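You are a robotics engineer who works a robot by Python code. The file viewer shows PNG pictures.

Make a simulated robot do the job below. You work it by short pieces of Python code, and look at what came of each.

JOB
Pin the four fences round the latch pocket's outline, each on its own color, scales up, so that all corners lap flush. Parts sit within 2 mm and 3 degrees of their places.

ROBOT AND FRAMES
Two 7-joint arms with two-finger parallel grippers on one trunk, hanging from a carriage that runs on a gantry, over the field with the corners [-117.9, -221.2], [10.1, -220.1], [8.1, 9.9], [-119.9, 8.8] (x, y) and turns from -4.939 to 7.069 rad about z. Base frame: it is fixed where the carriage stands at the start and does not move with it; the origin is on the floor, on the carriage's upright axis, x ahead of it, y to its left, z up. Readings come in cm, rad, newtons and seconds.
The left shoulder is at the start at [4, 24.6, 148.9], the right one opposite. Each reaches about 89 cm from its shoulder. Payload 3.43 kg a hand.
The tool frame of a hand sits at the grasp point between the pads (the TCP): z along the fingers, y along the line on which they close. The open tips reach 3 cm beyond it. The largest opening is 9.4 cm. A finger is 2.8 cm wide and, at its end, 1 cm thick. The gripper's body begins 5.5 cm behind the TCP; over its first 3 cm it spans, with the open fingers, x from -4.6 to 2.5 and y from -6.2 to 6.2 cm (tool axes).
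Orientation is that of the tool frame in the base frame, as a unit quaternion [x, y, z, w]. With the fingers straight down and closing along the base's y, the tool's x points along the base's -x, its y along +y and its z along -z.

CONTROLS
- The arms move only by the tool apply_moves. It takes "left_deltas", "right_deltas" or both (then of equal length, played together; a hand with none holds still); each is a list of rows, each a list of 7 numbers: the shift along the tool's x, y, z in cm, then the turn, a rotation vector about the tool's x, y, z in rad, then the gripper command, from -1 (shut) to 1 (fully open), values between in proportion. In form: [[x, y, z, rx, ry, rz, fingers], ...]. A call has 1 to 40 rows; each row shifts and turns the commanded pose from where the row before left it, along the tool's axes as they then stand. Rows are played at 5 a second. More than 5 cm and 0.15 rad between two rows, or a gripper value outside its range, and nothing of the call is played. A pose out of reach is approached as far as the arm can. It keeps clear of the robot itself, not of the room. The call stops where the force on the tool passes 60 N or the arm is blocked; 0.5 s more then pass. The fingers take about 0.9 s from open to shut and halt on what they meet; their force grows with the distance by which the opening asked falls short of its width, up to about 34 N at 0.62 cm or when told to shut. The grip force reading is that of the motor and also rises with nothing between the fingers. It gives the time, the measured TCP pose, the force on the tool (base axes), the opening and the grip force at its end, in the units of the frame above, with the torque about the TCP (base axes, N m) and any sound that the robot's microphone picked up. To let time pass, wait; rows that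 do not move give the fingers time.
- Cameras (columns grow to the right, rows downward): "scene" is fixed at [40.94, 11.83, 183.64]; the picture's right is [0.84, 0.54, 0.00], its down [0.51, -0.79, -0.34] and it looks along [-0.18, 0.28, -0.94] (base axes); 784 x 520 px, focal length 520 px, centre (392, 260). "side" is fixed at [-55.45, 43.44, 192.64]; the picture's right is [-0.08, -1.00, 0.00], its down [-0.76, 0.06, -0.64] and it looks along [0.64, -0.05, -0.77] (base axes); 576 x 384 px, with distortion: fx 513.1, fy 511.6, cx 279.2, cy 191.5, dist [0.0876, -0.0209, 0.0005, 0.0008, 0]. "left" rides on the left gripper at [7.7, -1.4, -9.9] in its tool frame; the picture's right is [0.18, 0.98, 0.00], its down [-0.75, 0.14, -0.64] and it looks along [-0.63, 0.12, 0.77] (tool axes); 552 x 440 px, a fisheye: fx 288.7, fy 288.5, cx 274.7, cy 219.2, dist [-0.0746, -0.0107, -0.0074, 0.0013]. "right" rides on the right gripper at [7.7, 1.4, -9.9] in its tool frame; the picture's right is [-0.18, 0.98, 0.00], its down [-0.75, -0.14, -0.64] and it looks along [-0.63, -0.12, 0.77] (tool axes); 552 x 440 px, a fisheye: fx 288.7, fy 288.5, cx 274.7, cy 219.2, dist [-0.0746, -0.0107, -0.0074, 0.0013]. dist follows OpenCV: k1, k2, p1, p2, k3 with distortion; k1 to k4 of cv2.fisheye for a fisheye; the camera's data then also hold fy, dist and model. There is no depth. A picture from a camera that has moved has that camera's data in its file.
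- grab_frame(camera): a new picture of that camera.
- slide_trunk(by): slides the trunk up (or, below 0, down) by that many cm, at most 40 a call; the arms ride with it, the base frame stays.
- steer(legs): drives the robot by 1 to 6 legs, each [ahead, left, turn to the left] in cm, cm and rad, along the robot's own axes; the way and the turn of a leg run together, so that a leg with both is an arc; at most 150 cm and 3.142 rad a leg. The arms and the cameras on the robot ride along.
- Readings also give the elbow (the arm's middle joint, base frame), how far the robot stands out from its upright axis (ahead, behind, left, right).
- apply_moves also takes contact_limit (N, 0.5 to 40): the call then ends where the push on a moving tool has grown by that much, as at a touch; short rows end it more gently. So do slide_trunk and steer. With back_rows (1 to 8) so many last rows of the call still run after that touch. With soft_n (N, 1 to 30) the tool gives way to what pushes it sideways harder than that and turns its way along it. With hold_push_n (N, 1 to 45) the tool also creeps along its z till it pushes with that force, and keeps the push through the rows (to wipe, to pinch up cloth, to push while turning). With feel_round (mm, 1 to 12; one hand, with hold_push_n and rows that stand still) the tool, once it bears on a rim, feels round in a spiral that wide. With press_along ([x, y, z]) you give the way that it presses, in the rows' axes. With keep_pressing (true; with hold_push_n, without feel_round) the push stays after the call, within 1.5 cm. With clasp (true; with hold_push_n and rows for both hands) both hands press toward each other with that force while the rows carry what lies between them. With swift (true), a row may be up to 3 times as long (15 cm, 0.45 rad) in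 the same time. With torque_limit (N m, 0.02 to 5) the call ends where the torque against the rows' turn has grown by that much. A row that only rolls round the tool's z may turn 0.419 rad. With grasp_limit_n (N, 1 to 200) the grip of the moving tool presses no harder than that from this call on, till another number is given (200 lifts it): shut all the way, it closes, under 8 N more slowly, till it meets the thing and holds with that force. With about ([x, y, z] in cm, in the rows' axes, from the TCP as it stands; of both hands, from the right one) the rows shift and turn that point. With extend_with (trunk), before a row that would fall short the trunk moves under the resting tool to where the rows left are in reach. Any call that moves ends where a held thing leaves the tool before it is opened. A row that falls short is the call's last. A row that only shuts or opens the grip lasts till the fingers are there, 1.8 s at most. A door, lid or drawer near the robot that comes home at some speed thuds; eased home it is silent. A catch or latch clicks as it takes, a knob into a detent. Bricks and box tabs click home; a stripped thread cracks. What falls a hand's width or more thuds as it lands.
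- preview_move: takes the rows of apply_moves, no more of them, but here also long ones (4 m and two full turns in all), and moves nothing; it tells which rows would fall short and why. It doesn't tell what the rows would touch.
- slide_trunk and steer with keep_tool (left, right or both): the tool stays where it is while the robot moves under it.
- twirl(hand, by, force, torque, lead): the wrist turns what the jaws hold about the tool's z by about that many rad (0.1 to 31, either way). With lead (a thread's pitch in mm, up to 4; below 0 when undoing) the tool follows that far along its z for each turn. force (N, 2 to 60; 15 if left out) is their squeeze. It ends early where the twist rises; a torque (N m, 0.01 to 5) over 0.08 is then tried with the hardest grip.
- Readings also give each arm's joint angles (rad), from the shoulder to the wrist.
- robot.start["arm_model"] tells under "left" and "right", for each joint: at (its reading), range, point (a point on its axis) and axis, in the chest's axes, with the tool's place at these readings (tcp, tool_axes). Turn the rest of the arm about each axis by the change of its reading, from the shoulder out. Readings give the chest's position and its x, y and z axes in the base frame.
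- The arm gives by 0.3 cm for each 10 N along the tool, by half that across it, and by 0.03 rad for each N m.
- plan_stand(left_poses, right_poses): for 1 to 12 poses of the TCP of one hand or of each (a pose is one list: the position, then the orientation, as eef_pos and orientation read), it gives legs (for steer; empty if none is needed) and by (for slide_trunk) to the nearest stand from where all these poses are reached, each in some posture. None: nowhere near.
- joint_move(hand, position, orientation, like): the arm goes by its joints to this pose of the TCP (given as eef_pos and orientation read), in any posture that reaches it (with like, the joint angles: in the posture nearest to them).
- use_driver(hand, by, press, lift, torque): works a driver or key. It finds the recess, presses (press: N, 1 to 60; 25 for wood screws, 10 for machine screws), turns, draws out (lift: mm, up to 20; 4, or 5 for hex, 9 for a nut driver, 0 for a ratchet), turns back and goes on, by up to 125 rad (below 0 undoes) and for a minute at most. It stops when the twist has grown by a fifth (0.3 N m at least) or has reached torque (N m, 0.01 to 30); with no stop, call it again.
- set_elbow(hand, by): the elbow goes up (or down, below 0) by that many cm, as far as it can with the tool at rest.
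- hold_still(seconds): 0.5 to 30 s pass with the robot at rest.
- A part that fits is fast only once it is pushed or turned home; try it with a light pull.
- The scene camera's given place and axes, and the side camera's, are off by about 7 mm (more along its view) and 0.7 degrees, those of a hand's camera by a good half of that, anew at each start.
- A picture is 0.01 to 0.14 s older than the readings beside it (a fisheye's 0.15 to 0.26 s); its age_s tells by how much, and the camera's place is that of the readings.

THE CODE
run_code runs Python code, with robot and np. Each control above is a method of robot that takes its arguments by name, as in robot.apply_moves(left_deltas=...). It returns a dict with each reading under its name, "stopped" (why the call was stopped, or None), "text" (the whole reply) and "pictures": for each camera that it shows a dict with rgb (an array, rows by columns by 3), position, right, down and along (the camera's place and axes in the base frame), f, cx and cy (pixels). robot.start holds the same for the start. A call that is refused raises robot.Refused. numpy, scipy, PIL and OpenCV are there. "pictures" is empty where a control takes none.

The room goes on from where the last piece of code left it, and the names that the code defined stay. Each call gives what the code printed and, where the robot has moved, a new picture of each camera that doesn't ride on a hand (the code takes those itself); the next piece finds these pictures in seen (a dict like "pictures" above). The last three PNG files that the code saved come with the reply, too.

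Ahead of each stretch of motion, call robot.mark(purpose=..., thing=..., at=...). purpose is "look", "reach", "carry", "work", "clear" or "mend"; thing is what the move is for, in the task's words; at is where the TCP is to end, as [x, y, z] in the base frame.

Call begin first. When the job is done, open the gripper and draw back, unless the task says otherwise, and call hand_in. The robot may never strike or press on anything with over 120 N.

Request:
begin()

```text
The code runs in /workdir/runs/start0.
t: 0.0
left_eef_pos: [37.49, 41.17, 121.47]
left_orientation: [0.0, 1.0, 0.001, 0.0]
left_wrist_force: [0.5, -0.2, 0.1]
left_wrist_torque: [0.01, -0.02, -0.01]
left_gripper_width: 9.39
left_gripper_force: 0.1
left_joint angles: [-0.541, 2.108, 0.199, 2.128, -0.993, 0.185, 2.384]
left_elbow: [15.96, 53.16, 162.85]
right_eef_pos: [46.2, 4.16, 112.04]
right_orientation: [0.0, 1.0, 0.0, 0.0]
right_wrist_force: [0.0, 0.4, -0.2]
right_wrist_torque: [-0.01, 0.01, -0.02]
right_gripper_width: 9.42
right_gripper_force: 0.0
right_joint angles: [0.41, -0.169, -0.691, 1.555, 0.333, -1.998, 0.391]
right_elbow: [19.2, -17.05, 119.41]
trunk travel left (down, up): [-72.2, 5.9]
robot x, y, heading: [-0.09, 0.03, 0.0]
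stands out: [51.2, 9.4, 61.8, 31.2]
chest position: [0.04, -0.1, 148.81]
chest axes: [[1.0, 0.0, 0.0], [0.0, 1.0, 0.0], [0.0, 0.0, 1.0]]
at 0 s; pictures: scene, side
```

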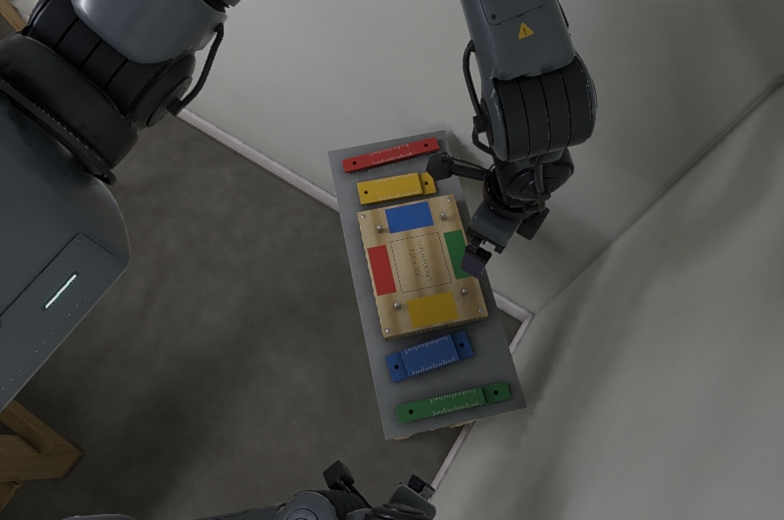

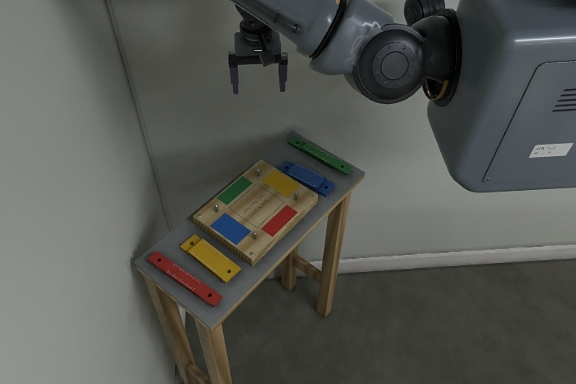

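```python
from PIL import Image
import cv2, json
st=robot.start
print(st.keys())
for k,v in st['pictures'].items():
    print(k,{a:(b if a!='rgb' else b.shape) for a,b in v.items()})
def save(rgb,name,box=None,s=1):
    im=Image.fromarray(rgb)
    if box: im=im.crop(box)
    if s!=1: im=im.resize((int(im.width*s),int(im.height*s)),Image.BICUBIC)
    im.save(name)
P0=st['pictures']
save(P0['scene']['rgb'],'a.png',(310,110,550,450),4)
save(P0['side']['rgb'],'b.png',(120,110,380,340),4)
L=robot.grab_frame(camera='left');R=robot.grab_frame(camera='right')
print(L.keys())
print(L['text'])
save(np.hstack([L['pictures']['left']['rgb'],R['pictures']['right']['rgb']]),'c.png',None,1.5)
print(json.dumps(st['arm_model']))
```

```text
dict_keys(['stopped', 'text', 't', 'left_eef_pos', 'left_orientation', 'left_wrist_force', 'left_wrist_torque', 'left_gripper_width', 'left_gripper_force', 'left_joint angles', 'left_elbow', 'right_eef_pos', 'right_orientation', 'right_wrist_force', 'right_wrist_torque', 'right_gripper_width', 'right_gripper_force', 'right_joint angles', 'right_elbow', 'trunk travel left (down, up)', 'robot x, y, heading', 'stands out', 'chest position', 'chest axes', 'pictures', 'arm_model'])
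scene {'position': array([ 40.94,  11.83, 183.64]), 'right': array([0.8401, 0.5424, 0.    ]), 'down': array([ 0.5107, -0.7909, -0.3371]), 'along': array([-0.1829,  0.2832, -0.9415]), 'f': 520.5, 'cx': 392.0, 'cy': 260.0, 'age_s': 0.046, 'rgb': (520, 784, 3)}
right {'position': array([ 38.49,   5.5 , 121.93]), 'right': array([1.828e-01, 9.832e-01, 5.000e-04]), 'down': array([ 0.7541, -0.1405,  0.6415]), 'along': array([ 0.6307, -0.1169, -0.7672]), 'f': 288.7, 'cx': 274.7, 'cy': 219.2, 'fy': 288.5, 'dist': array([-0.0746, -0.0107, -0.0074,  0.0013]), 'model': 'fisheye', 'age_s': 0.224, 'rgb': (440, 552, 3)}
left {'position': array([ 30.04,  39.82, 131.26]), 'right': array([-0.1851,  0.9827,  0.    ]), 'down': array([0.7537, 0.142 , 0.6417]), 'along': array([ 0.6306,  0.1188, -0.767 ]), 'f': 288.7, 'cx': 274.7, 'cy': 219.2, 'fy': 288.5, 'dist': array([-0.0746, -0.0107, -0.0074,  0.0013]), 'model': 'fisheye', 'age_s': 0.198, 'rgb': (440, 552, 3)}
side {'position': array([-55.45,  43.44, 192.64]), 'right': array([-0.0758, -0.9971,  0.    ]), 'down': array([-0.7635,  0.0581, -0.6432]), 'along': array([ 0.6413, -0.0488, -0.7657]), 'f': 513.1, 'cx': 279.2, 'cy': 191.5, 'fy': 511.6, 'dist': array([ 0.0876, -0.0209,  0.0005,  0.0008,  0.    ]), 'model': 'radial', 'age_s': 0.051, 'rgb': (384, 576, 3)}
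dict_keys(['stopped', 'text', 'taken', 'pictures'])
taken
{"left": {"at": [-0.54035, 2.10906, 0.19967, 2.12808, -0.99362, 0.18483, 2.38482], "range": [[-1.15192, 2.96706], [-0.40143, 2.56563], [-2.56563, 2.56563], [0.03491, 2.51327], [-1.46608, 1.46608], [-2.00713, 2.00713], [-3.00197, 3.00197]], "point": [[4.0, 17.32, 0.0], [4.0, 24.62, 0.0], [6.68, 33.34, 4.47], [15.84, 53.39, 13.78], [36.42, 40.2, -0.83], [37.46, 41.19, -8.51], [37.46, 41.19, -14.01]], "axis": [[0.0, -1.0, 0.0], [0.8576, 0.0, -0.5144], [-0.2637, -0.8586, -0.4397], [-0.2627, 0.5025, -0.8237], [-0.7147, -0.6749, -0.1838], [-0.6866, 0.7271, 0.0001], [0.0, 0.0, 1.0]], "slides": [false, false, false, false, false, false, false], "tcp": [37.46, 41.19, -27.51], "tool_axes": [[-1.0, -0.0001, 0.0], [-0.0001, 1.0, 0.0], [0.0, 0.0, -1.0]]}, "right": {"at": [0.41103, -0.16877, -0.69098, 1.55509, 0.33406, -1.99823, 0.39113], "range": [[-1.15192, 2.96706], [-0.40143, 2.56563], [-2.56563, 2.56563], [0.03491, 2.51327], [-1.46608, 1.46608], [-2.00713, 2.00713], [-3.00197, 3.00197]], "point": [[4.0, -17.32, 0.0], [4.0, -24.62, 0.0], [8.0, -22.91, -9.18], [19.42, -16.96, -29.35], [39.57, 1.39, -21.1], [46.15, 4.1, -17.86], [46.15, 4.1, -23.36]], "axis": [[0.0, -1.0, 0.0], [-0.9167, 0.0, -0.3995], [0.3939, 0.168, -0.9037], [0.636, -0.7597, 0.1359], [0.3834, 0.1581, -0.91], [0.3812, -0.9245, -0.0001], [0.0001, 0.0001, -1.0]], "slides": [false, false, false, false, false, false, false], "tcp": [46.15, 4.1, -36.86], "tool_axes": [[-1.0, 0.0, -0.0001], [0.0, 1.0, 0.0001], [0.0001, 0.0001, -1.0]]}}
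at 0 s; pictures: a.png, b.png, c.png
```

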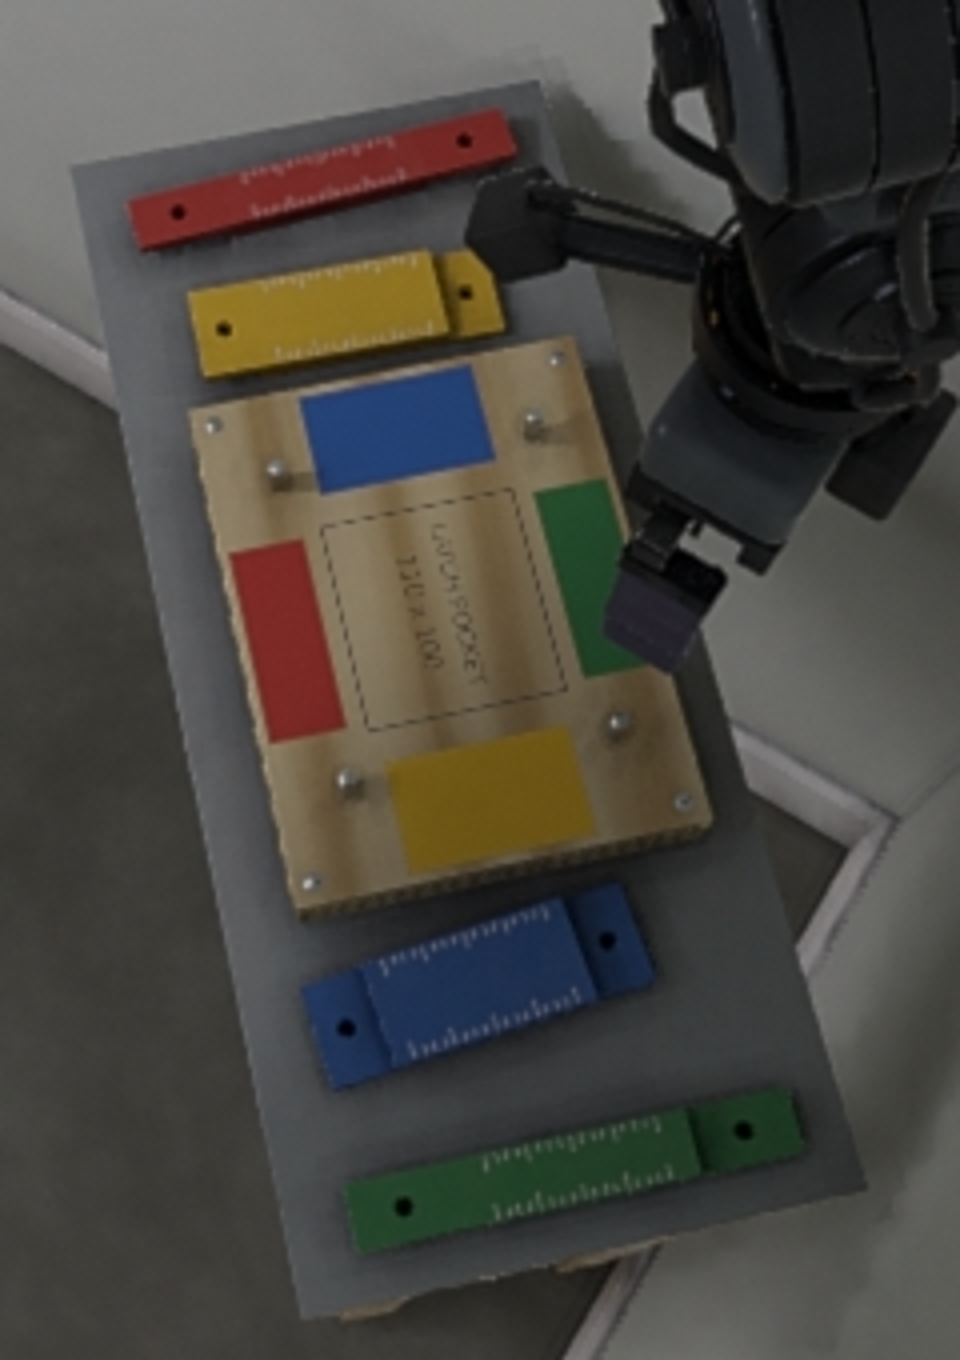

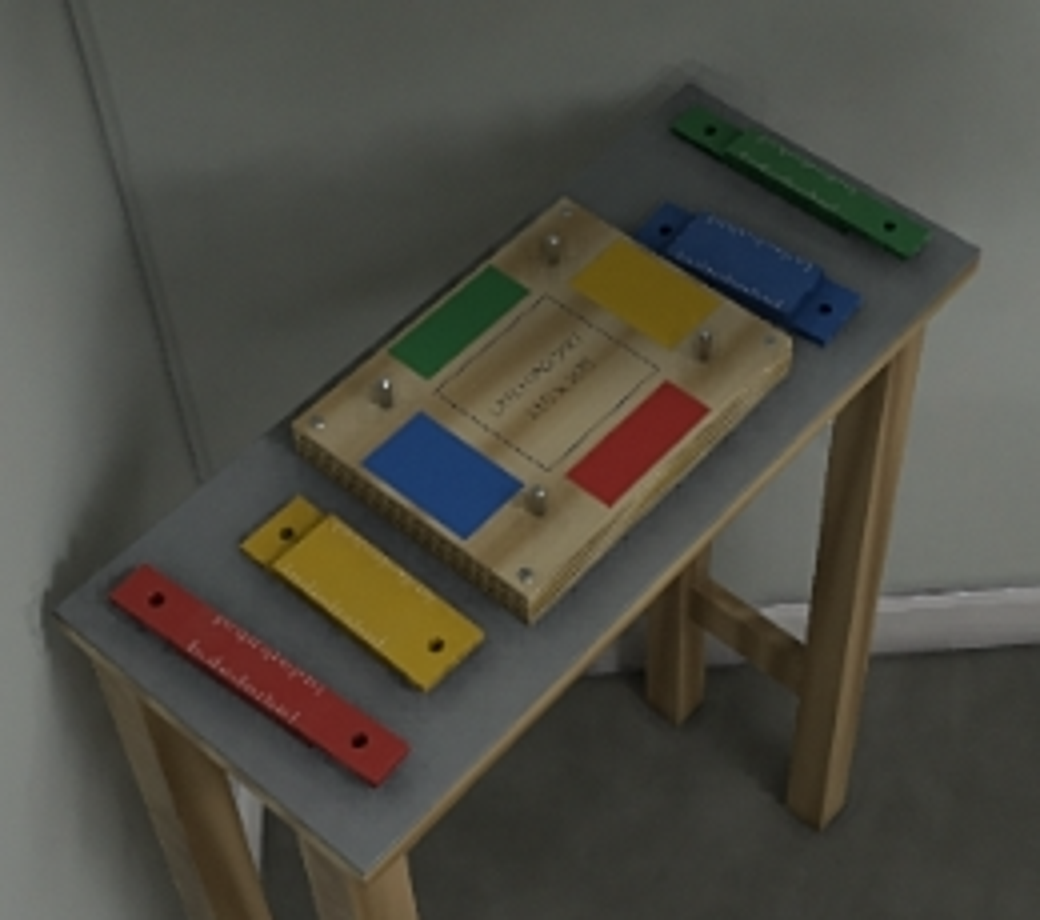

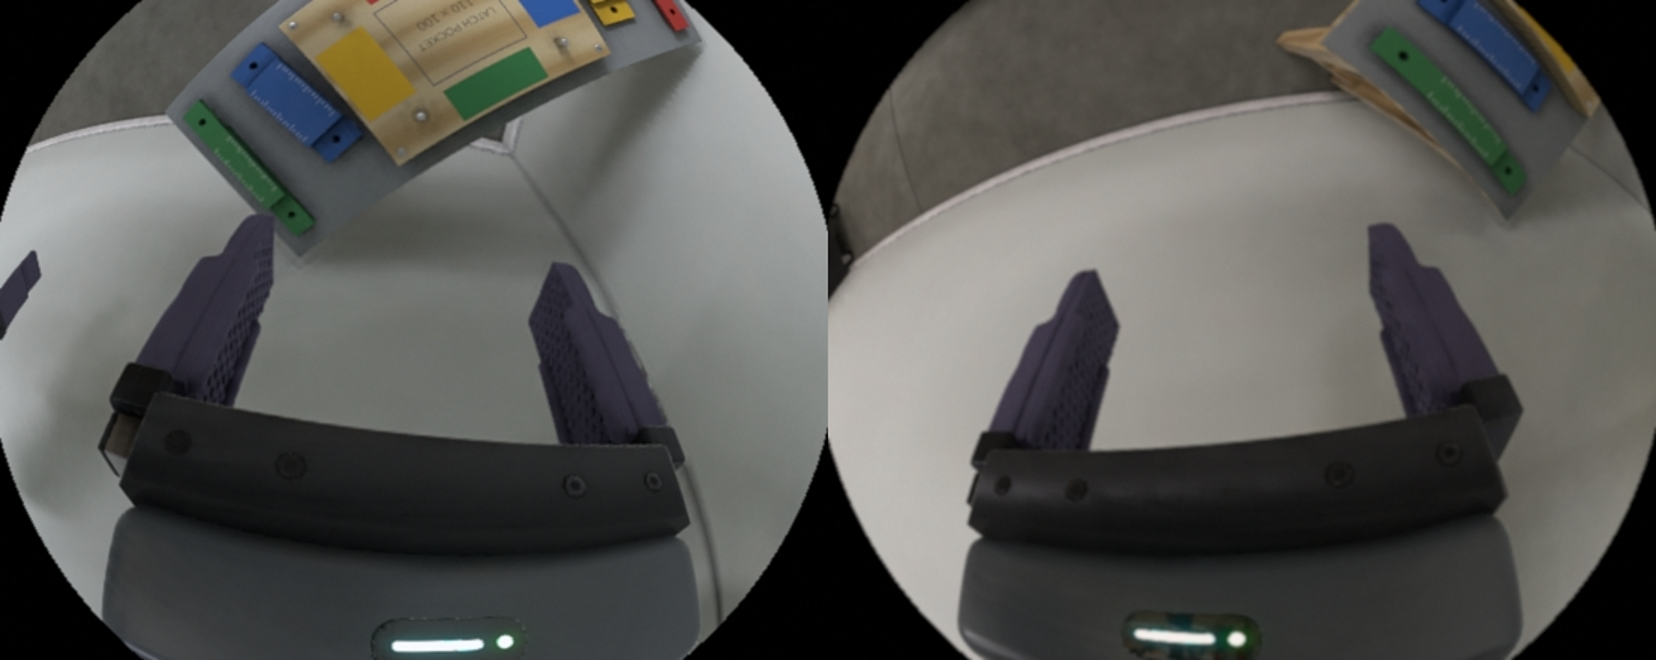

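```python
from scipy.spatial.transform import Rotation as Rot
from scipy.optimize import least_squares
def camR(c): 
    M=np.array([c['right'],c['down'],c['along']],float)
    u,s,vt=np.linalg.svd(M); return u@vt
def projc(c,Xc):
    Xc=np.atleast_2d(Xc)
    fy=c.get('fy',c['f']); m=c.get('model')
    if m=='fisheye':
        r=np.hypot(Xc[:,0],Xc[:,1]); th=np.arctan2(r,Xc[:,2]); k=c['dist']
        td=th*(1+k[0]*th**2+k[1]*th**4+k[2]*th**6+k[3]*th**8)
        s=td/np.maximum(r,1e-9); x=Xc[:,0]*s;y=Xc[:,1]*s
    else:
        x=Xc[:,0]/Xc[:,2];y=Xc[:,1]/Xc[:,2]
        if m=='radial':
            k1,k2,p1,p2,k3=c['dist']; r2=x*x+y*y; g=1+k1*r2+k2*r2**2+k3*r2**3
            x,y=x*g+2*p1*x*y+p2*(r2+2*x*x), y*g+p1*(r2+2*y*y)+2*p2*x*y
    return np.c_[c['f']*x+c['cx'],fy*y+c['cy']]
def proj(c,X):
    return projc(c,(np.atleast_2d(X)-c['position'])@camR(c).T)
def ray(c,uv):
    uv=np.atleast_2d(np.array(uv,float)); fy=c.get('fy',c['f']); m=c.get('model')
    K=np.array([[c['f'],0,c['cx']],[0,fy,c['cy']],[0,0,1.]])
    if m=='fisheye':
        x=(uv[:,0]-c['cx'])/c['f'];y=(uv[:,1]-c['cy'])/fy; td=np.hypot(x,y); th=td.copy();k=c['dist']
        for _ in range(30):
            f_=th*(1+k[0]*th**2+k[1]*th**4+k[2]*th**6+k[3]*th**8)-td
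            d_=1+3*k[0]*th**2+5*k[1]*th**4+7*k[2]*th**6+9*k[3]*th**8
            th-=f_/d_
        s=np.sin(th)/np.maximum(td,1e-9); d=np.c_[x*s,y*s,np.cos(th)]
    else:
        p=cv2.undistortPoints(uv.reshape(-1,1,2),K,np.array(c['dist']) if m=='radial' else None).reshape(-1,2)
        d=np.c_[p,np.ones(len(p))]; d/=np.linalg.norm(d,axis=1)[:,None]
    return d@camR(c)
def hit(c,uv,z):
    d=ray(c,uv); t=(z-c['position'][2])/d[:,2]; return c['position']+d*t[:,None]
def tri(obs):
    A=np.zeros((3,3));b=np.zeros(3)
    for c,uv in obs:
        d=ray(c,uv)[0];M=np.eye(3)-np.outer(d,d);A+=M;b+=M@c['position']
    X=np.linalg.solve(A,b); return X,[np.round(proj(c,X)[0]-uv,1) for c,uv in obs]
def sc(x,y): return np.array([310+x/4-.5,110+y/4-.5])
def sd(x,y): return np.array([120+x/4-.5,110+y/4-.5])
pts={
's_BR':(sc(213,426),sd(526,575)),'s_BG':(sc(557,358),sd(319,423)),'s_YG':(sc(684,802),sd(567,213)),'s_YR':(sc(310,883),sd(770,341)),
'o_BR':(sc(320,526),sd(548,470)),'o_BG':(sc(513,488),sd(436,392)),'o_YG':(sc(567,688),sd(546,295)),'o_YR':(sc(370,731),sd(659,369)),
'red1':(sc(178,212),sd(360,740)),'red2':(sc(464,141),sd(157,599)),
'yel1':(sc(224,329),sd(436,645)),'yel2':(sc(465,293),sd(287,533)),
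'blu1':(sc(346,1028),sd(825,309)),'blu2':(sc(607,941),sd(666,230)),
'grn1':(sc(403,1207),sd(889,226)),'grn2':(sc(743,1130),sd(710,131)),
't1':(sc(72,166),sd(365,876)),'t2':(sc(540,80),sd(55,612)),'t3':(sc(866,1188),sd(688,85)),'t4':(sc(303,1318),sd(980,248)),
'pBR':(sc(275,469),sd(538,492)),'pBG':(sc(533,418),sd(384,383)),'pYG':(sc(618,721),sd(552,240)),'pYR':(sc(347,780),sd(705,336)),
}
np.set_printoptions(precision=2,suppress=True,linewidth=160)
T={}
for k,(a,b) in pts.items():
    T[k],e=tri([(P0['scene'],a),(P0['side'],b)]); print(k,T[k],e)
for a,b in [('o_BR','o_BG'),('o_BG','o_YG'),('o_YG','o_YR'),('o_YR','o_BR'),('red1','red2'),('yel1','yel2'),('blu1','blu2'),('grn1','grn2'),('pBR','pBG'),('pBG','pYG'),('pYG','pYR'),('pYR','pBR')]:
    d=T[b]-T[a];print(a,b,np.hypot(*d[:2]),np.degrees(np.arctan2(d[1],d[0])))
L0=L['pictures']['left'];R0=R['pictures']['right']
save(L0['rgb'],'a.png',(100,0,480,190),4)
save(R0['rgb'],'b.png',(290,0,540,170),4)
```

```text
s_BR [12.6  45.01 88.94] [array([ 0.1, -0.1]), array([0.1, 0. ])]
s_BG [25.08 57.59 88.89] [array([ 0.2, -0.2]), array([0.2, 0.1])]
s_YG [41.84 40.93 89.25] [array([ 0.3, -0.3]), array([0.3, 0.1])]
s_YR [29.31 28.3  89.29] [array([ 0.4, -0.3]), array([0.4, 0.1])]
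o_BR [20.06 43.32 89.21] [array([ 0.2, -0.1]), array([0.1, 0.1])]
o_BG [26.91 50.2  89.06] [array([ 0.1, -0.1]), array([0.1, 0. ])]
o_YG [34.43 42.74 89.28] [array([ 0.3, -0.2]), array([0.2, 0.1])]
o_YR [27.67 35.83 89.15] [array([-0.1,  0.1]), array([-0.1, -0. ])]
red1 [ 3.5  54.99 86.89] [array([ 0., -0.]), array([0., 0.])]
red2 [13.96 67.12 86.81] [array([ 0.6, -0.6]), array([0.7, 0.3])]
yel1 [ 9.41 50.57 86.94] [array([ 0.1, -0.1]), array([0.1, 0. ])]
yel2 [18.64 59.65 86.14] [array([ 0.5, -0.5]), array([0.6, 0.2])]
blu1 [34.05 23.92 86.64] [array([ 0.2, -0.1]), array([0.1, 0. ])]
blu2 [42.15 34.   86.61] [array([ 0.4, -0.4]), array([0.4, 0.1])]
grn1 [40.5  18.59 87.55] [array([ 0.3, -0.3]), array([0.3, 0.1])]
grn2 [51.68 29.93 86.68] [array([ 0.6, -0.5]), array([0.5, 0.2])]
t1 [-3.77 54.95 84.87] [array([-0.6,  0.5]), array([-0.7, -0.2])]
t2 [14.88 73.73 84.84] [array([ 0.3, -0.2]), array([0.3, 0.1])]
t3 [57.76 30.94 85.64] [array([ 0.8, -0.6]), array([0.6, 0.2])]
t4 [39.28 12.26 86.08] [array([ 0.2, -0.2]), array([0.2, 0. ])]
pBR [17.05 43.99 91.14] [array([ 0.2, -0.2]), array([0.2, 0.1])]
pBG [26.16 53.2  91.13] [array([ 0.6, -0.6]), array([0.6, 0.3])]
pYG [37.39 42.05 91.38] [array([ 0.7, -0.6]), array([0.6, 0.2])]
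pYR [28.36 32.78 91.37] [array([ 0.1, -0.1]), array([0.1, 0. ])]
o_BR o_BG 9.709131598037978 45.13073235152175
o_BG o_YG 10.58899851689047 -44.773485399724755
o_YG o_YR 9.669741478278501 -134.33381823211883
o_YR o_BR 10.679504446581694 135.4392985896144
red1 red2 16.01630359068596 49.24329011187982
yel1 yel2 12.950879143430257 44.52594423724345
blu1 blu2 12.934717404508433 51.21891520696263
grn1 grn2 15.92438639601365 45.380349874178194
pBR pBG 12.947655461109992 45.299281292471235
pBG pYG 15.825384762756206 -44.79213250591204
pYG pYR 12.940226594699022 -134.24084805761836
pYR pBR 15.929234596436036 135.23668355120162
at 0 s; pictures: a.png, b.png
```

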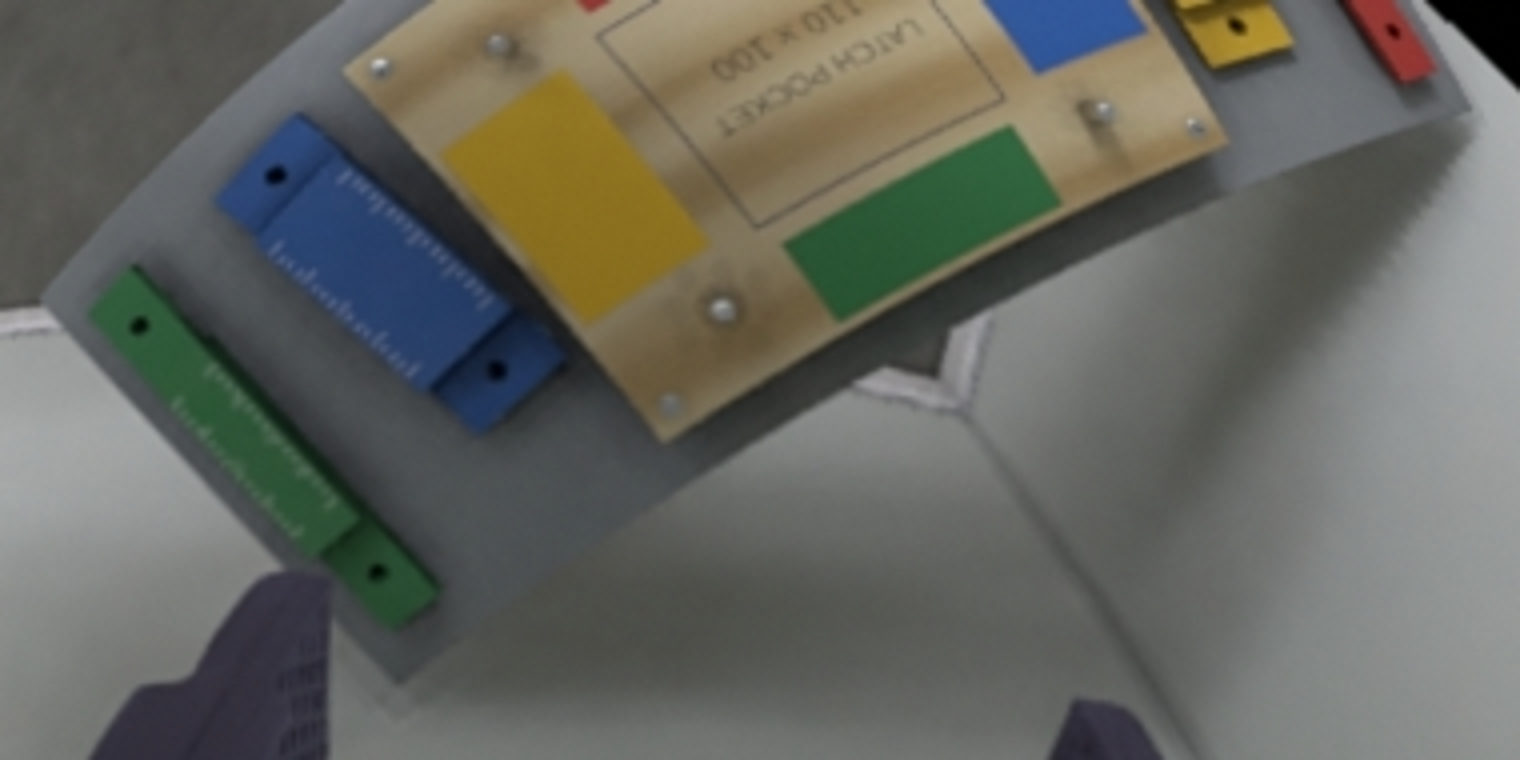

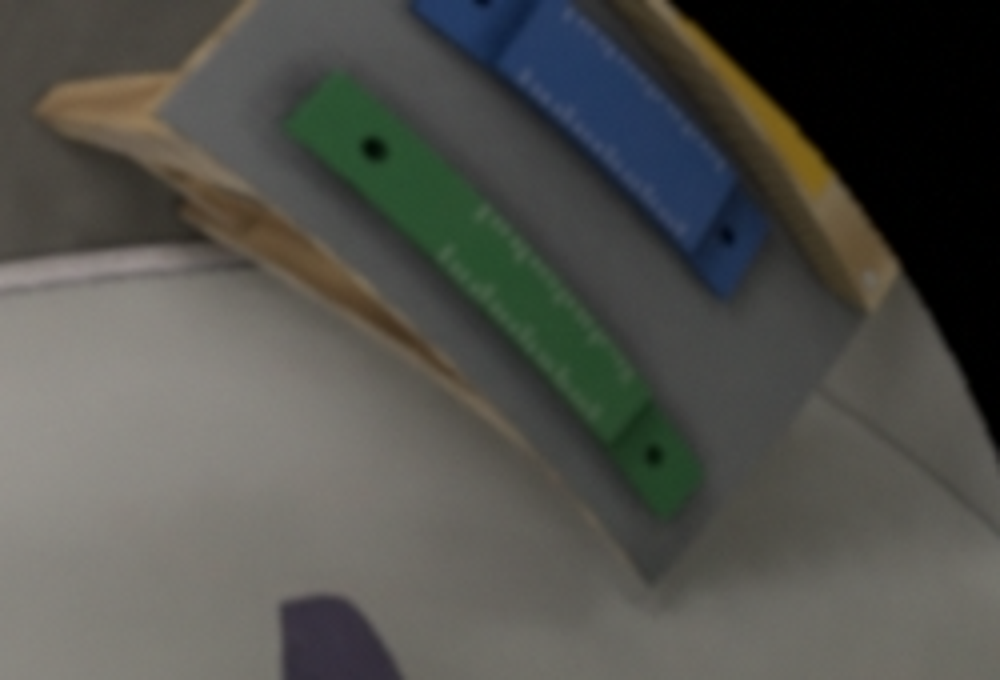

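```python
print({a:b for a,b in L0.items() if a!='rgb'})
S0=P0['scene'];D0=P0['side']
# floor/wall lines
for uv in [(180,118),(335,210),(432,478),(470,425),(495,305),(522,322)]: print('scene floor',uv,hit(S0,uv,0))
for uv in [(310,274),(450,267),(575,261)]: print('side floor',uv,hit(D0,uv,0))
print(tri([(S0,np.array([700.,150])),(D0,np.array([127.,80]))]))
AM=st['arm_model']
def fk(q,hand='left',chest=np.array([0,0,148.9]),yaw=0):
    m=AM[hand];Rm=np.eye(3);t=np.zeros(3);ps=[]
    for i in range(7):
        p=np.array(m['point'][i]);a=np.array(m['axis'][i]);a=a/np.linalg.norm(a)
        ps.append(Rm@p+t)
        Ri=Rot.from_rotvec(a*(q[i]-m['at'][i])).as_matrix()
        t=t+Rm@(p-Ri@p);Rm=Rm@Ri
    Z=Rot.from_euler('z',yaw).as_matrix()
    return Z@(Rm@np.array(m['tcp'])+t)+chest, Z@Rm@np.array(m['tool_axes']).T, np.array(ps)@Z.T+chest
def Rdown(psi): return Rot.from_euler('z',psi,degrees=True).as_matrix()@np.diag([-1.,1,-1])
def ik(p,Rt,q0,hand='left',chest=np.array([0,0,148.9]),yaw=0,w=0.02):
    rg=np.array(AM[hand]['range'])
    def f(q):
        a,b,_=fk(q,hand,chest,yaw); return np.r_[a-p,30*Rot.from_matrix(b@Rt.T).as_rotvec(),w*(q-q0)]
    r=least_squares(f,np.clip(q0,rg[:,0]+.03,rg[:,1]-.03),bounds=(rg[:,0]+.02,rg[:,1]-.02))
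    return r.x,np.linalg.norm(r.fun[:6])
q0=np.array(AM['left']['at'])
for dz in (0,-15,-25):
  ch=np.array([0,0,148.9+dz]);print('dz',dz)
  for off in (0,-180):
    for n,p,psi in [('bpick',(38.1,29,89),51),('bplace',(21.6,48.6,92.5),45),('gpick',(46.1,24.3,89),45),('gplace',(31.8,47.6,92.5),-45),('ypick',(14,55.1,89),45),('yplace',(32.9,37.4,92.5),45),('rpick',(8.7,61,89),49),('rplace',(22.7,38.4,92.5),-45)]:
        q,e=ik(np.array(p),Rdown(psi+off),q0+np.r_[0,0,0,0,0,0,np.radians(psi+off)],chest=ch)
        print(n,psi+off,q,round(e,2),fk(q,chest=ch)[2][3])
```

```text
{'position': array([ 30.04,  39.82, 131.26]), 'right': array([-0.19,  0.98,  0.  ]), 'down': array([0.75, 0.14, 0.64]), 'along': array([ 0.63,  0.12, -0.77]), 'f': 288.7, 'cx': 274.7, 'cy': 219.2, 'fy': 288.5, 'dist': array([-0.07, -0.01, -0.01,  0.  ]), 'model': 'fisheye', 'age_s': 0.198}
scene floor (180, 118) [[-102.68   71.94    0.  ]]
scene floor (335, 210) [[-24.5   72.39   0.  ]]
scene floor (432, 478) [[57.15 10.75  0.  ]]
scene floor (470, 425) [[59.32 31.76  0.  ]]
scene floor (495, 305) [[46.15 72.78  0.  ]]
scene floor (522, 322) [[57.36 72.53  0.  ]]
side floor (310, 274) [[58.48 21.47  0.  ]]
side floor (450, 267) [[ 57.75 -39.11   0.  ]]
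side floor (575, 261) [[ 57.34 -92.48  -0.  ]]
(array([ 57.89,  76.16, 108.49]), [array([-10.1,   7.6]), array([-5.6, -5. ])])
dz 0
bpick 51 [ 0.31  0.69 -0.74  1.45 -1.17 -0.78  2.65] 0.0 [ 14.49  44.66 123.48]
bplace 45 [-0.47  1.3  -0.36  1.78 -0.77 -0.39  2.38] 0.0 [  2.07  57.   138.63]
gpick 45 [-1.13  2.3   0.19  1.99 -0.25 -0.09  2.98] 22.47 [ 26.05  49.59 155.86]
gplace -45 [ 0.01  1.1  -0.5   1.55 -1.07 -0.47  0.77] 0.0 [  6.9   54.05 132.07]
ypick 45 [-0.73  1.36 -0.36  1.64 -0.47 -0.21  2.24] 0.0 [  0.74  57.54 140.92]
yplace 45 [-1.13  2.1   0.05  2.03 -0.32 -0.18  2.98] 10.51 [ 20.94  53.78 153.4 ]
rpick 49 [-0.94  1.42 -0.33  1.52 -0.29 -0.03  2.29] 0.0 [  0.94  57.99 143.02]
rplace -45 [-0.28  1.12 -0.48  1.91 -0.94 -0.65  0.96] 0.0 [  2.3   54.56 132.82]
bpick -129 [-1.13  2.55  0.07  2.05 -0.21 -0.1   0.39] 16.31 [ 30.83  43.45 158.05]
bplace -135 [-0.47  1.3  -0.36  1.78 -0.77 -0.39 -0.76] 0.0 [  2.07  57.   138.63]
gpick -135 [-1.13  2.55  0.2   1.97 -0.28 -0.03  0.32] 19.26 [ 31.01  43.11 158.2 ]
gplace -225 [ 0.01  1.1  -0.5   1.55 -1.07 -0.47 -2.37] 0.0 [  6.9   54.05 132.07]
ypick -135 [-0.73  1.36 -0.36  1.64 -0.47 -0.21 -0.9 ] 0.0 [  0.74  57.54 140.92]
yplace -135 [ 0.11  0.95 -0.59  1.67 -1.18 -0.66 -0.6 ] 0.0 [  8.87  51.09 128.08]
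rpick -131 [-0.94  1.42 -0.33  1.52 -0.29 -0.03 -0.85] 0.0 [  0.94  57.99 143.02]
rplace -225 [-0.28  1.12 -0.48  1.91 -0.94 -0.65 -2.18] 0.0 [  2.3   54.56 132.82]
dz -15
bpick 51 [-1.13  1.97  0.38  2.11 -0.58 -0.18  2.98] 11.24 [ 18.01  55.44 137.27]
bplace 45 [-0.46  2.05 -0.61  2.2  -0.41 -0.15  2.84] 0.0 [ 12.58  55.47 145.4 ]
gpick 45 [-1.13  2.25  0.44  1.95 -0.55  0.03  2.98] 14.3 [ 25.3   50.25 140.78]
gplace -45 [-0.78  1.92  0.02  1.99 -0.76 -0.06  1.33] 0.0 [ 14.44  56.42 140.04]
ypick 45 [-0.57  2.05 -0.9   2.07 -0.04 -0.1   2.65] 0.0 [ 12.94  55.78 144.23]
yplace 45 [-1.13  1.85  0.5   2.12 -0.89 -0.19  2.98] 3.14 [ 14.87  56.8  135.98]
rpick 49 [-0.61  2.04 -1.09  1.93  0.17  0.02  2.64] 0.0 [ 12.52  56.09 143.63]
rplace -45 [-0.76  1.85 -0.05  2.35 -0.79 -0.38  1.52] 0.0 [ 12.54  57.25 138.41]
bpick -129 [-1.13  2.55  0.27  2.06 -0.46 -0.07  0.48] 2.92 [ 31.09  42.94 143.29]
bplace -135 [-0.46  2.05 -0.61  2.2  -0.41 -0.15 -0.3 ] 0.0 [ 12.58  55.47 145.4 ]
gpick -135 [-1.13  2.55  0.41  1.94 -0.53  0.04  0.38] 6.98 [ 31.24  42.59 143.53]
gplace -225 [-0.78  1.92  0.02  1.99 -0.76 -0.06 -1.81] 0.0 [ 14.44  56.42 140.04]
ypick -135 [-0.57  2.05 -0.9   2.07 -0.04 -0.1  -0.49] 0.0 [ 12.94  55.78 144.23]
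yplace -135 [-1.04  2.16  0.27  2.13 -0.7  -0.15  0.1 ] 0.0 [ 22.41  52.3  141.14]
rpick -131 [-0.61  2.04 -1.09  1.93  0.17  0.02 -0.5 ] 0.0 [ 12.52  56.09 143.63]
rplace -225 [-0.76  1.85 -0.05  2.35 -0.79 -0.38 -1.63] 0.0 [ 12.54  57.25 138.41]
dz -25
bpick 51 [-1.13  1.86  0.72  2.11 -0.97 -0.03  2.98] 10.86 [ 15.43  56.55 126.67]
bplace 45 [-0.09  2.29 -0.79  2.36 -0.48  0.04  2.89] 0.0 [  8.11  51.58 144.25]
gpick 45 [-1.13  2.26  0.73  1.84 -0.93  0.23  2.98] 11.85 [ 26.01  49.38 131.66]
gplace -45 [-0.28  2.05 -0.27  2.14 -0.85  0.11  1.4 ] 0.0 [ 10.96  55.06 137.43]
ypick 45 [-0.2   2.3  -1.14  2.25 -0.13  0.04  2.64] 0.0 [  9.26  51.76 143.73]
yplace 45 [-1.13  1.67  0.91  2.2  -1.31 -0.06  2.98] 4.03 [  9.98  58.11 124.6 ]
rpick 49 [-0.21  2.28 -1.36  2.11  0.05  0.15  2.57] 0.0 [  8.85  52.24 143.17]
rplace -45 [ 1.67  1.68 -1.89  2.49 -1.45 -0.17  1.59] 1.03 [  3.47  58.63 122.86]
bpick -129 [-0.99  2.41  0.47  2.16 -0.79  0.01  0.51] 0.0 [ 27.4   46.27 135.78]
bplace -135 [-0.09  2.29 -0.79  2.36 -0.48  0.04 -0.25] 0.0 [  8.11  51.58 144.25]
gpick -135 [-1.13  2.55  0.66  1.9  -0.84  0.15  0.41] 0.58 [ 31.41  42.04 134.04]
gplace -225 [-0.28  2.05 -0.27  2.14 -0.85  0.11 -1.74] 0.0 [ 10.96  55.06 137.43]
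ypick -135 [-0.2   2.3  -1.14  2.25 -0.13  0.04 -0.51] 0.0 [  9.26  51.76 143.73]
yplace -135 [-0.63  2.09  0.2   2.29 -0.94  0.01  0.15] 0.0 [ 16.65  53.8  136.  ]
rpick -131 [-0.21  2.28 -1.36  2.11  0.05  0.15 -0.57] 0.0 [  8.85  52.24 143.17]
rplace -225 [ 1.67  1.68 -1.89  2.49 -1.45 -0.17 -1.55] 1.03 [  3.47  58.63 122.86]
at 0 s; pictures: none, as the robot has not moved
```

```python
def g_of(w): return float(np.clip(2*w/9.4-1,-1,1))
CMD={'p':np.array(st['left_eef_pos'],float),'R':Rdown(0),'g':1.0}
CMD['p']=np.array([37.48,41.18,121.43])
def rows_from(poses,start=None):
    s=start or CMD
    p,Rm=s['p'].copy(),s['R'].copy();rows=[]
    for pn,Rn,g in poses:
        rows.append([*map(float,Rm.T@(pn-p)),*map(float,Rot.from_matrix(Rm.T@Rn).as_rotvec()),float(g)])
        p,Rm=pn,Rn
    return rows
def psi_of(Rm): return np.degrees(np.arctan2(-Rm[1,0],-Rm[0,0]))
from scipy.interpolate import PchipInterpolator
def path(wps,vmax=3.2,wmax=0.125,start=None,nmin=2):
    """wps: list of (pos,psi_deg,grip); smooth curve from the commanded pose, eased at both ends"""
    s=start or CMD
    ps0=s.get('psi',psi_of(s['R']))
    K=np.array([[*s['p'],ps0,s['g']]]+[[*w[0],w[1],w[2]] for w in wps],float)
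    d=np.maximum(np.linalg.norm(np.diff(K[:,:3],axis=0),axis=1)/vmax,np.abs(np.radians(np.diff(K[:,3])))/wmax)+1e-3
    t=np.r_[0,np.cumsum(d)]
    f=PchipInterpolator(t,K) if len(K)>2 else (lambda x: K[0]+np.outer(np.atleast_1d(x)/t[-1],K[1]-K[0]))
    tt=np.linspace(0,t[-1],600);Q=f(tt)
    dd=np.maximum(np.linalg.norm(np.diff(Q[:,:3],axis=0),axis=1)/vmax,np.abs(np.radians(np.diff(Q[:,3])))/wmax)+1e-9
    a=np.r_[0,np.cumsum(dd)]
    n=max(nmin,int(np.ceil(a[-1]))+2)
    v=np.ones(n)
    if n>=5: v[0]=v[-1]=.35;v[1]=v[-2]=.75
    elif n>=3: v[0]=v[-1]=.6
    ss=np.cumsum(v)/v.sum()*a[-1]
    Q=f(np.interp(ss,a,tt))
    E=s['R']@Rdown(ps0).T   # small tilt carried along in the tool
    Et=Rdown(ps0).T@s['R']
    return [(q[:3],Rdown(q[3])@Et,float(np.clip(q[4],-1,1))) for q in Q],Q[-1,3]
LOG=[]
def meas(r): return np.array(r['left_eef_pos']),Rot.from_quat(r['left_orientation']).as_matrix()
def show(r):
    p,Rm=meas(r)
    print('t',r['t'],'stopped',r['stopped'],'pos',p,'psi %.2f'%psi_of(Rm),'zaxis',np.round(Rm[:,2]*100,2),'F',r['left_wrist_force'],'T',r['left_wrist_torque'],'w',r['left_gripper_width'],'gf',r['left_gripper_force'])
    print('   cmd',CMD['p'],'%.2f'%psi_of(CMD['R']),'q',r['left_joint angles'],'elbow',r['left_elbow'],'chest',r['chest position'])
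def play(poses,psi=None,**kw):
    global last
    r=robot.apply_moves(left_deltas=rows_from(poses),**kw)
    CMD.update(p=poses[-1][0].copy(),R=poses[-1][1].copy(),g=poses[-1][2])
    if psi is not None: CMD['psi']=psi
    last=r;LOG.append(r);show(r);return r
def go(wps,vmax=3.2,wmax=0.125,**kw):
    poses,psi=path(wps,vmax,wmax);return play(poses,psi,**kw)
def prev(wps,vmax=3.2,wmax=0.125):
    poses,psi=path(wps,vmax,wmax);print(len(poses),robot.preview_move(left_deltas=rows_from(poses))['text'])
V={}
def snap(name):
    c=robot.grab_frame(camera='left')['pictures']['left']
    c['read']={k:v for k,v in last.items() if k not in('pictures',)};c['cmd']={k:np.copy(v) for k,v in CMD.items()}
    V[name]=c;return c
L0['read']={k:v for k,v in st.items() if k!='pictures'};L0['cmd']={k:np.copy(v) for k,v in CMD.items()};V['v0']=L0
CMD['psi']=0.
prev([((38.1,29,103),51,g_of(7))])
prev([((38.1,29,103),51,g_of(7)),((38.1,29,88.5),51,g_of(6.4))])
prev([((38.1,29,103),51,g_of(7)),((38.1,29,88.5),51,g_of(6.4)),((46.1,24.3,88.5),45,0)])
```

```text
10 left hand would fall short: row 6, 7, 8, 9, 10 (row 6: joint 1, 7 at its end (1 is at the shoulder); short by 1.3 cm and 0.052 rad; another posture of the arm reaches the last pose; with extend_with the robot looks for a place from which the rows are in reach)
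15 left hand would fall short: row 6, 7, 8, 9, 11, 12, 13, 14, 15 (row 6: joint 1, 7 at its end (1 is at the shoulder); short by 2.6 cm and 0.122 rad; another posture of the arm reaches the last pose; with extend_with the robot looks for a place from which the rows are in reach)
18 left hand would fall short: row 6, 7, 8, 9, 11, 12, 13, 14, 15, 16, 17 (row 6: joint 1, 7 at its end (1 is at the shoulder); short by 2.6 cm and 0.122 rad; another posture of the arm reaches the last pose; with extend_with the robot looks for a place from which the rows are in reach)
at 0 s; pictures: scene, side
```

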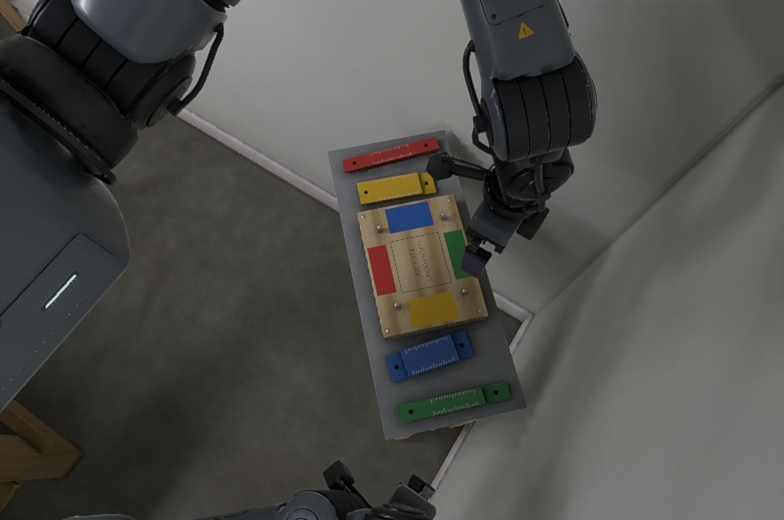

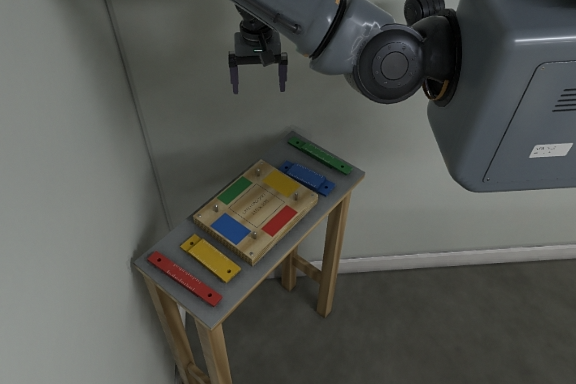

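```python
rg=np.array(AM['left']['range'])
def ik_fix(p,Rt,q0,j,val,chest,yaw=0):
    idx=[i for i in range(7) if i!=j]
    def full(x):
        q=np.zeros(7);q[idx]=x;q[j]=val;return q
    def f(x):
        a,b,_=fk(full(x),'left',chest,yaw); return np.r_[a-p,30*Rot.from_matrix(b@Rt.T).as_rotvec()]
    r=least_squares(f,q0[idx],method='lm',max_nfev=150)
    return full(r.x),np.linalg.norm(r.fun)
def margin(q): return np.min(np.minimum(q-rg[:,0],rg[:,1]-q))
keys=[('bhover',(38.1,29,103),51),('bpick',(38.1,29,88.5),51),('bplace',(21.6,48.6,92.5),45),('gpick',(46.1,24.3,88.5),45),('gplace',(31.8,47.6,92.5),-45),('ypick',(14,55.1,88.5),-135),('yplace',(32.9,37.4,92.5),45),('rpick',(8.7,61,88.5),49),('rplace',(22.7,38.4,92.5),-45)]
for yaw in (0,0.6):
  for dz in (0,):
    ch=np.array([0,0,148.9+dz]);print('yaw',yaw,'dz',dz)
    for n,p,psi in keys:
        out=[]
        for q2 in (0.3,0.6,0.9,1.2,1.5):
            qi=np.array([0.2,q2,-0.5,1.6,-0.9,-0.6,1.8+np.radians(psi)-yaw])
            q,e=ik_fix(np.array(p),Rdown(psi),qi,1,q2,ch,yaw)
            if e<.05: out.append((margin(q),q))
        print(n,[round(m,2) for m,q in out]); 
        if out:
            m,q=max(out,key=lambda a:a[0]);print('    ',q,fk(q,'left',ch,yaw)[2][3])
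```

```text
yaw 0 dz 0
bhover [np.float64(-0.97), np.float64(-0.49), np.float64(-0.2)]
     [ 0.6   0.9  -0.92  1.84 -1.54 -0.57  3.2 ] [ 18.62  49.61 131.03]
bpick [np.float64(0.3), np.float64(0.27)]
     [ 0.01  0.3  -0.03  1.43 -1.17 -1.24  2.06] [  7.56  34.55 116.55]
bplace [np.float64(-0.06), np.float64(0.15), np.float64(0.37), np.float64(0.58)]
     [-0.57  1.2  -0.16  1.77 -0.86 -0.44  2.31] [ -0.29  56.02 136.5 ]
gpick [np.float64(0.37)]
     [ 0.31  0.3  -0.3   1.15 -1.1  -1.16  2.06] [ 16.8   33.76 118.73]
gplace [np.float64(-0.06), np.float64(0.05), np.float64(0.24), np.float64(0.51)]
     [ 0.24  1.2  -0.87  1.57 -0.95 -0.36  0.88] [  9.36  55.33 135.27]
ypick [np.float64(0.25), np.float64(0.4), np.float64(0.34), np.float64(0.32)]
     [-0.69  0.6   0.5   1.53 -1.07 -0.67 -1.58] [-11.13  44.99 126.23]
yplace [np.float64(-0.13), np.float64(0.03), np.float64(0.25)]
     [ 0.05  0.9  -0.49  1.66 -1.22 -0.7   2.51] [  7.97  50.25 126.88]
rpick [np.float64(0.25), np.float64(0.4), np.float64(0.22), np.float64(0.13)]
     [-0.74  0.6   0.63  1.38 -1.06 -0.57  1.44] [-12.38  45.28 127.4 ]
rplace [np.float64(-0.02), np.float64(0.16), np.float64(0.35), np.float64(0.59)]
     [-0.14  1.2  -0.69  1.92 -0.87 -0.61  1.02] [  4.48  55.48 134.58]
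yaw 0.6 dz 0
bhover []
bpick []
bplace [np.float64(0.08), np.float64(0.16)]
     [ 0.52  0.6  -0.77  1.28 -1.31 -0.76  1.98] [ -6.83  46.17 124.67]
gpick []
gplace [np.float64(0.25)]
     [ 0.66  0.3  -0.64  0.88 -1.21 -0.94  0.15] [  3.06  41.91 124.46]
ypick [np.float64(0.43), np.float64(0.29)]
     [ 0.13  0.3   0.17  1.22 -1.04 -1.26 -2.15] [-10.63  35.3  117.34]
yplace [np.float64(0.2)]
     [ 0.76  0.3  -1.11  1.07 -1.26 -0.72  2.22] [  5.03  42.17 125.89]
rpick [np.float64(0.54), np.float64(0.31), np.float64(0.46)]
     [ 0.13  0.3   0.39  1.16 -0.92 -1.29  0.73] [-11.21  35.66 117.5 ]
rplace [np.float64(-0.03), np.float64(0.22)]
     [ 0.7   0.6  -1.24  1.48 -1.24 -0.66  0.83] [ -3.69  47.53 126.82]
at 0 s; pictures: none, as the robot has not moved
```

```python
import time
def fkJ(q,chest,yaw,hand='left'):
    m=AMn[hand];Rm=np.eye(3);t=np.zeros(3);ps=[];ax=[]
    for i in range(7):
        p=m['point'][i];a=m['axis'][i]
        ps.append(Rm@p+t);ax.append(Rm@a)
        th=q[i]-m['at'][i];Kx=m['K'][i];Ri=np.eye(3)+np.sin(th)*Kx+(1-np.cos(th))*Kx@Kx
        t=t+Rm@(p-Ri@p);Rm=Rm@Ri
    c,s=np.cos(yaw),np.sin(yaw);Z=np.array([[c,-s,0],[s,c,0],[0,0,1]])
    P=Z@(Rm@m['tcp']+t)+chest;ps=np.array(ps)@Z.T+chest;ax=np.array(ax)@Z.T
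    J=np.vstack([np.cross(ax,P-ps).T,30*ax.T])
    return P,Z@Rm@m['ta'].T,J,ps
AMn={}
for h in AM:
    a=np.array(AM[h]['axis']);a/=np.linalg.norm(a,axis=1)[:,None]
    AMn[h]=dict(point=np.array(AM[h]['point']),axis=a,at=np.array(AM[h]['at']),tcp=np.array(AM[h]['tcp']),ta=np.array(AM[h]['tool_axes']),K=[np.array([[0,-v[2],v[1]],[v[2],0,-v[0]],[-v[1],v[0],0]]) for v in a])
def solve(p,Rt,q,chest,yaw,hand='left',it=30):
    q=q.copy()
    for _ in range(it):
        P,Rm,J,ps=fkJ(q,chest,yaw,hand);e=np.r_[p-P,30*cv2.Rodrigues(Rt@Rm.T)[0].ravel()]
        if np.linalg.norm(e)<1e-2: return q,J,ps
        d=J.T@np.linalg.solve(J@J.T+1e-1*np.eye(6),e);q+=d*min(1,.4/np.abs(d).max())
    return None,None,None
def manifold(p,psi,chest,yaw,hand='left'):
    Rt=Rdown(psi);p=np.array(p,float)
    q,J,ps=solve(p,Rt,np.array([0,1.0,-.5,1.7,-.9,-.5,1.7+np.radians(psi)-yaw]),chest,yaw,hand,80)
    if q is None: return []
    out=[(q,ps[3])]
    for sg in (1,-1):
        qq,JJ=q,J;n0=np.linalg.svd(JJ)[2][-1]*sg
        for _ in range(22):
            n=np.linalg.svd(JJ)[2][-1];n*=np.sign(n@n0);n0=n
            qq,JJ,pp=solve(p,Rt,qq+.16*n,chest,yaw,hand)
            if qq is None:break
            out.append((qq,pp[3])) if sg>0 else out.insert(0,(qq,pp[3]))
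    return out
keys2=[('bhov',(38.1,29,100),51),('bpick',(38.1,29,88.5),51),('bplace',(21.6,48.6,96),45),('ghov',(46.1,24.3,98),45),('gpick',(46.1,24.3,88.5),45),('gplace',(31.8,47.6,96),-45),('ypick',(14,55.1,88.5),-135),('yplace',(32.9,37.4,97),45),('rpick',(8.7,61,88.5),49),('rplace',(22.7,38.4,96),-45)]
t0=time.time()
print([k[0] for k in keys2])
for (bx,by,yaw,dz) in [(0,0,0,0),(0,0,0,5),(0,0,0,-10),(0,0,-.3,0),(0,0,-.3,-10),(0,0,.3,-5),(0,0,.78,-10),(0,0,.78,-20),(0,-10,0,-5),(0,-15,0,-10),(-10,-10,.3,-15),(-10,-10,0,-10)]:
    ch=np.array([bx,by,148.9+dz]);res=[];cnt=[]
    for n,p,psi in keys2:
        M=manifold(p,psi,ch,yaw);mm=[margin(q) for q,e in M];res.append(max(mm) if M else -9);cnt.append(sum(m>.05 for m in mm))
    print((bx,by,yaw,dz),np.array(res),cnt)
print(time.time()-t0)
```

```text
['bhov', 'bpick', 'bplace', 'ghov', 'gpick', 'gplace', 'ypick', 'yplace', 'rpick', 'rplace']
(0, 0, 0, 0) [-0.09  0.53  0.5   0.07  0.58  0.66  0.89  0.25  0.63  0.49] [np.int64(0), np.int64(29), np.int64(28), np.int64(1), np.int64(31), np.int64(22), np.int64(40), np.int64(13), np.int64(39), np.int64(23)]
(0, 0, 0, 5) [0.09 0.66 0.67 0.46 0.66 0.76 1.07 0.39 0.76 0.64] [np.int64(2), np.int64(31), np.int64(36), np.int64(29), np.int64(32), np.int64(39), np.int64(37), np.int64(27), np.int64(39), np.int64(39)]
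(0, 0, 0, -10) [-0.37 -0.04  0.38 -0.18  0.05  0.42  0.59 -0.01  0.65  0.22] [np.int64(0), np.int64(0), np.int64(25), np.int64(0), np.int64(1), np.int64(21), np.int64(24), np.int64(0), np.int64(26), np.int64(23)]
(0, 0, -0.3, 0) [-0.08  0.45  0.39  0.    0.53  0.68  0.9   0.33  0.34  0.38] [np.int64(0), np.int64(26), np.int64(20), np.int64(0), np.int64(28), np.int64(22), np.int64(24), np.int64(27), np.int64(22), np.int64(20)]
(0, 0, -0.3, -10) [-0.41 -0.02  0.33 -0.28 -0.01  0.47  0.61  0.05  0.37  0.14] [np.int64(0), np.int64(0), np.int64(25), np.int64(0), np.int64(0), np.int64(27), np.int64(24), np.int64(0), np.int64(16), np.int64(27)]
(0, 0, 0.3, -5) [-0.12  0.41  0.41  0.07  0.41  0.49  0.73  0.15  0.79  0.46] [np.int64(0), np.int64(25), np.int64(16), np.int64(2), np.int64(33), np.int64(14), np.int64(27), np.int64(5), np.int64(32), np.int64(13)]
(0, 0, 0.78, -10) [ 0.07  0.25  0.39 -0.04 -0.03  0.4   0.49  0.22  0.5   0.42] [np.int64(1), np.int64(35), np.int64(10), np.int64(0), np.int64(0), np.int64(11), np.int64(14), np.int64(7), np.int64(24), np.int64(10)]
(0, 0, 0.78, -20) [-0.03  0.09  0.28 -0.01 -0.04  0.36  0.41  0.14  0.4   0.39] [np.int64(0), np.int64(2), np.int64(8), np.int64(0), np.int64(0), np.int64(9), np.int64(10), np.int64(4), np.int64(10), np.int64(8)]
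(0, -10, 0, -5) [0.03 0.39 0.62 0.11 0.47 0.58 0.97 0.35 0.63 0.5 ] [np.int64(0), np.int64(23), np.int64(26), np.int64(4), np.int64(32), np.int64(22), np.int64(21), np.int64(20), np.int64(19), np.int64(27)]
(0, -15, 0, -10) [0.06 0.27 0.67 0.13 0.28 0.44 0.88 0.38 0.7  0.51] [np.int64(3), np.int64(15), np.int64(28), np.int64(6), np.int64(12), np.int64(24), np.int64(23), np.int64(21), np.int64(21), np.int64(30)]
(-10, -10, 0.3, -15) [0.08 0.27 0.33 0.22 0.43 0.35 0.47 0.25 0.48 0.36] [np.int64(2), np.int64(20), np.int64(10), np.int64(19), np.int64(23), np.int64(9), np.int64(16), np.int64(9), np.int64(18), np.int64(9)]
(-10, -10, 0, -10) [0.04 0.31 0.43 0.16 0.47 0.44 0.76 0.28 0.74 0.42] [np.int64(0), np.int64(17), np.int64(25), np.int64(6), np.int64(35), np.int64(15), np.int64(24), np.int64(13), np.int64(23), np.int64(20)]
4.750391006469727
at 0 s; pictures: none, as the robot has not moved
```

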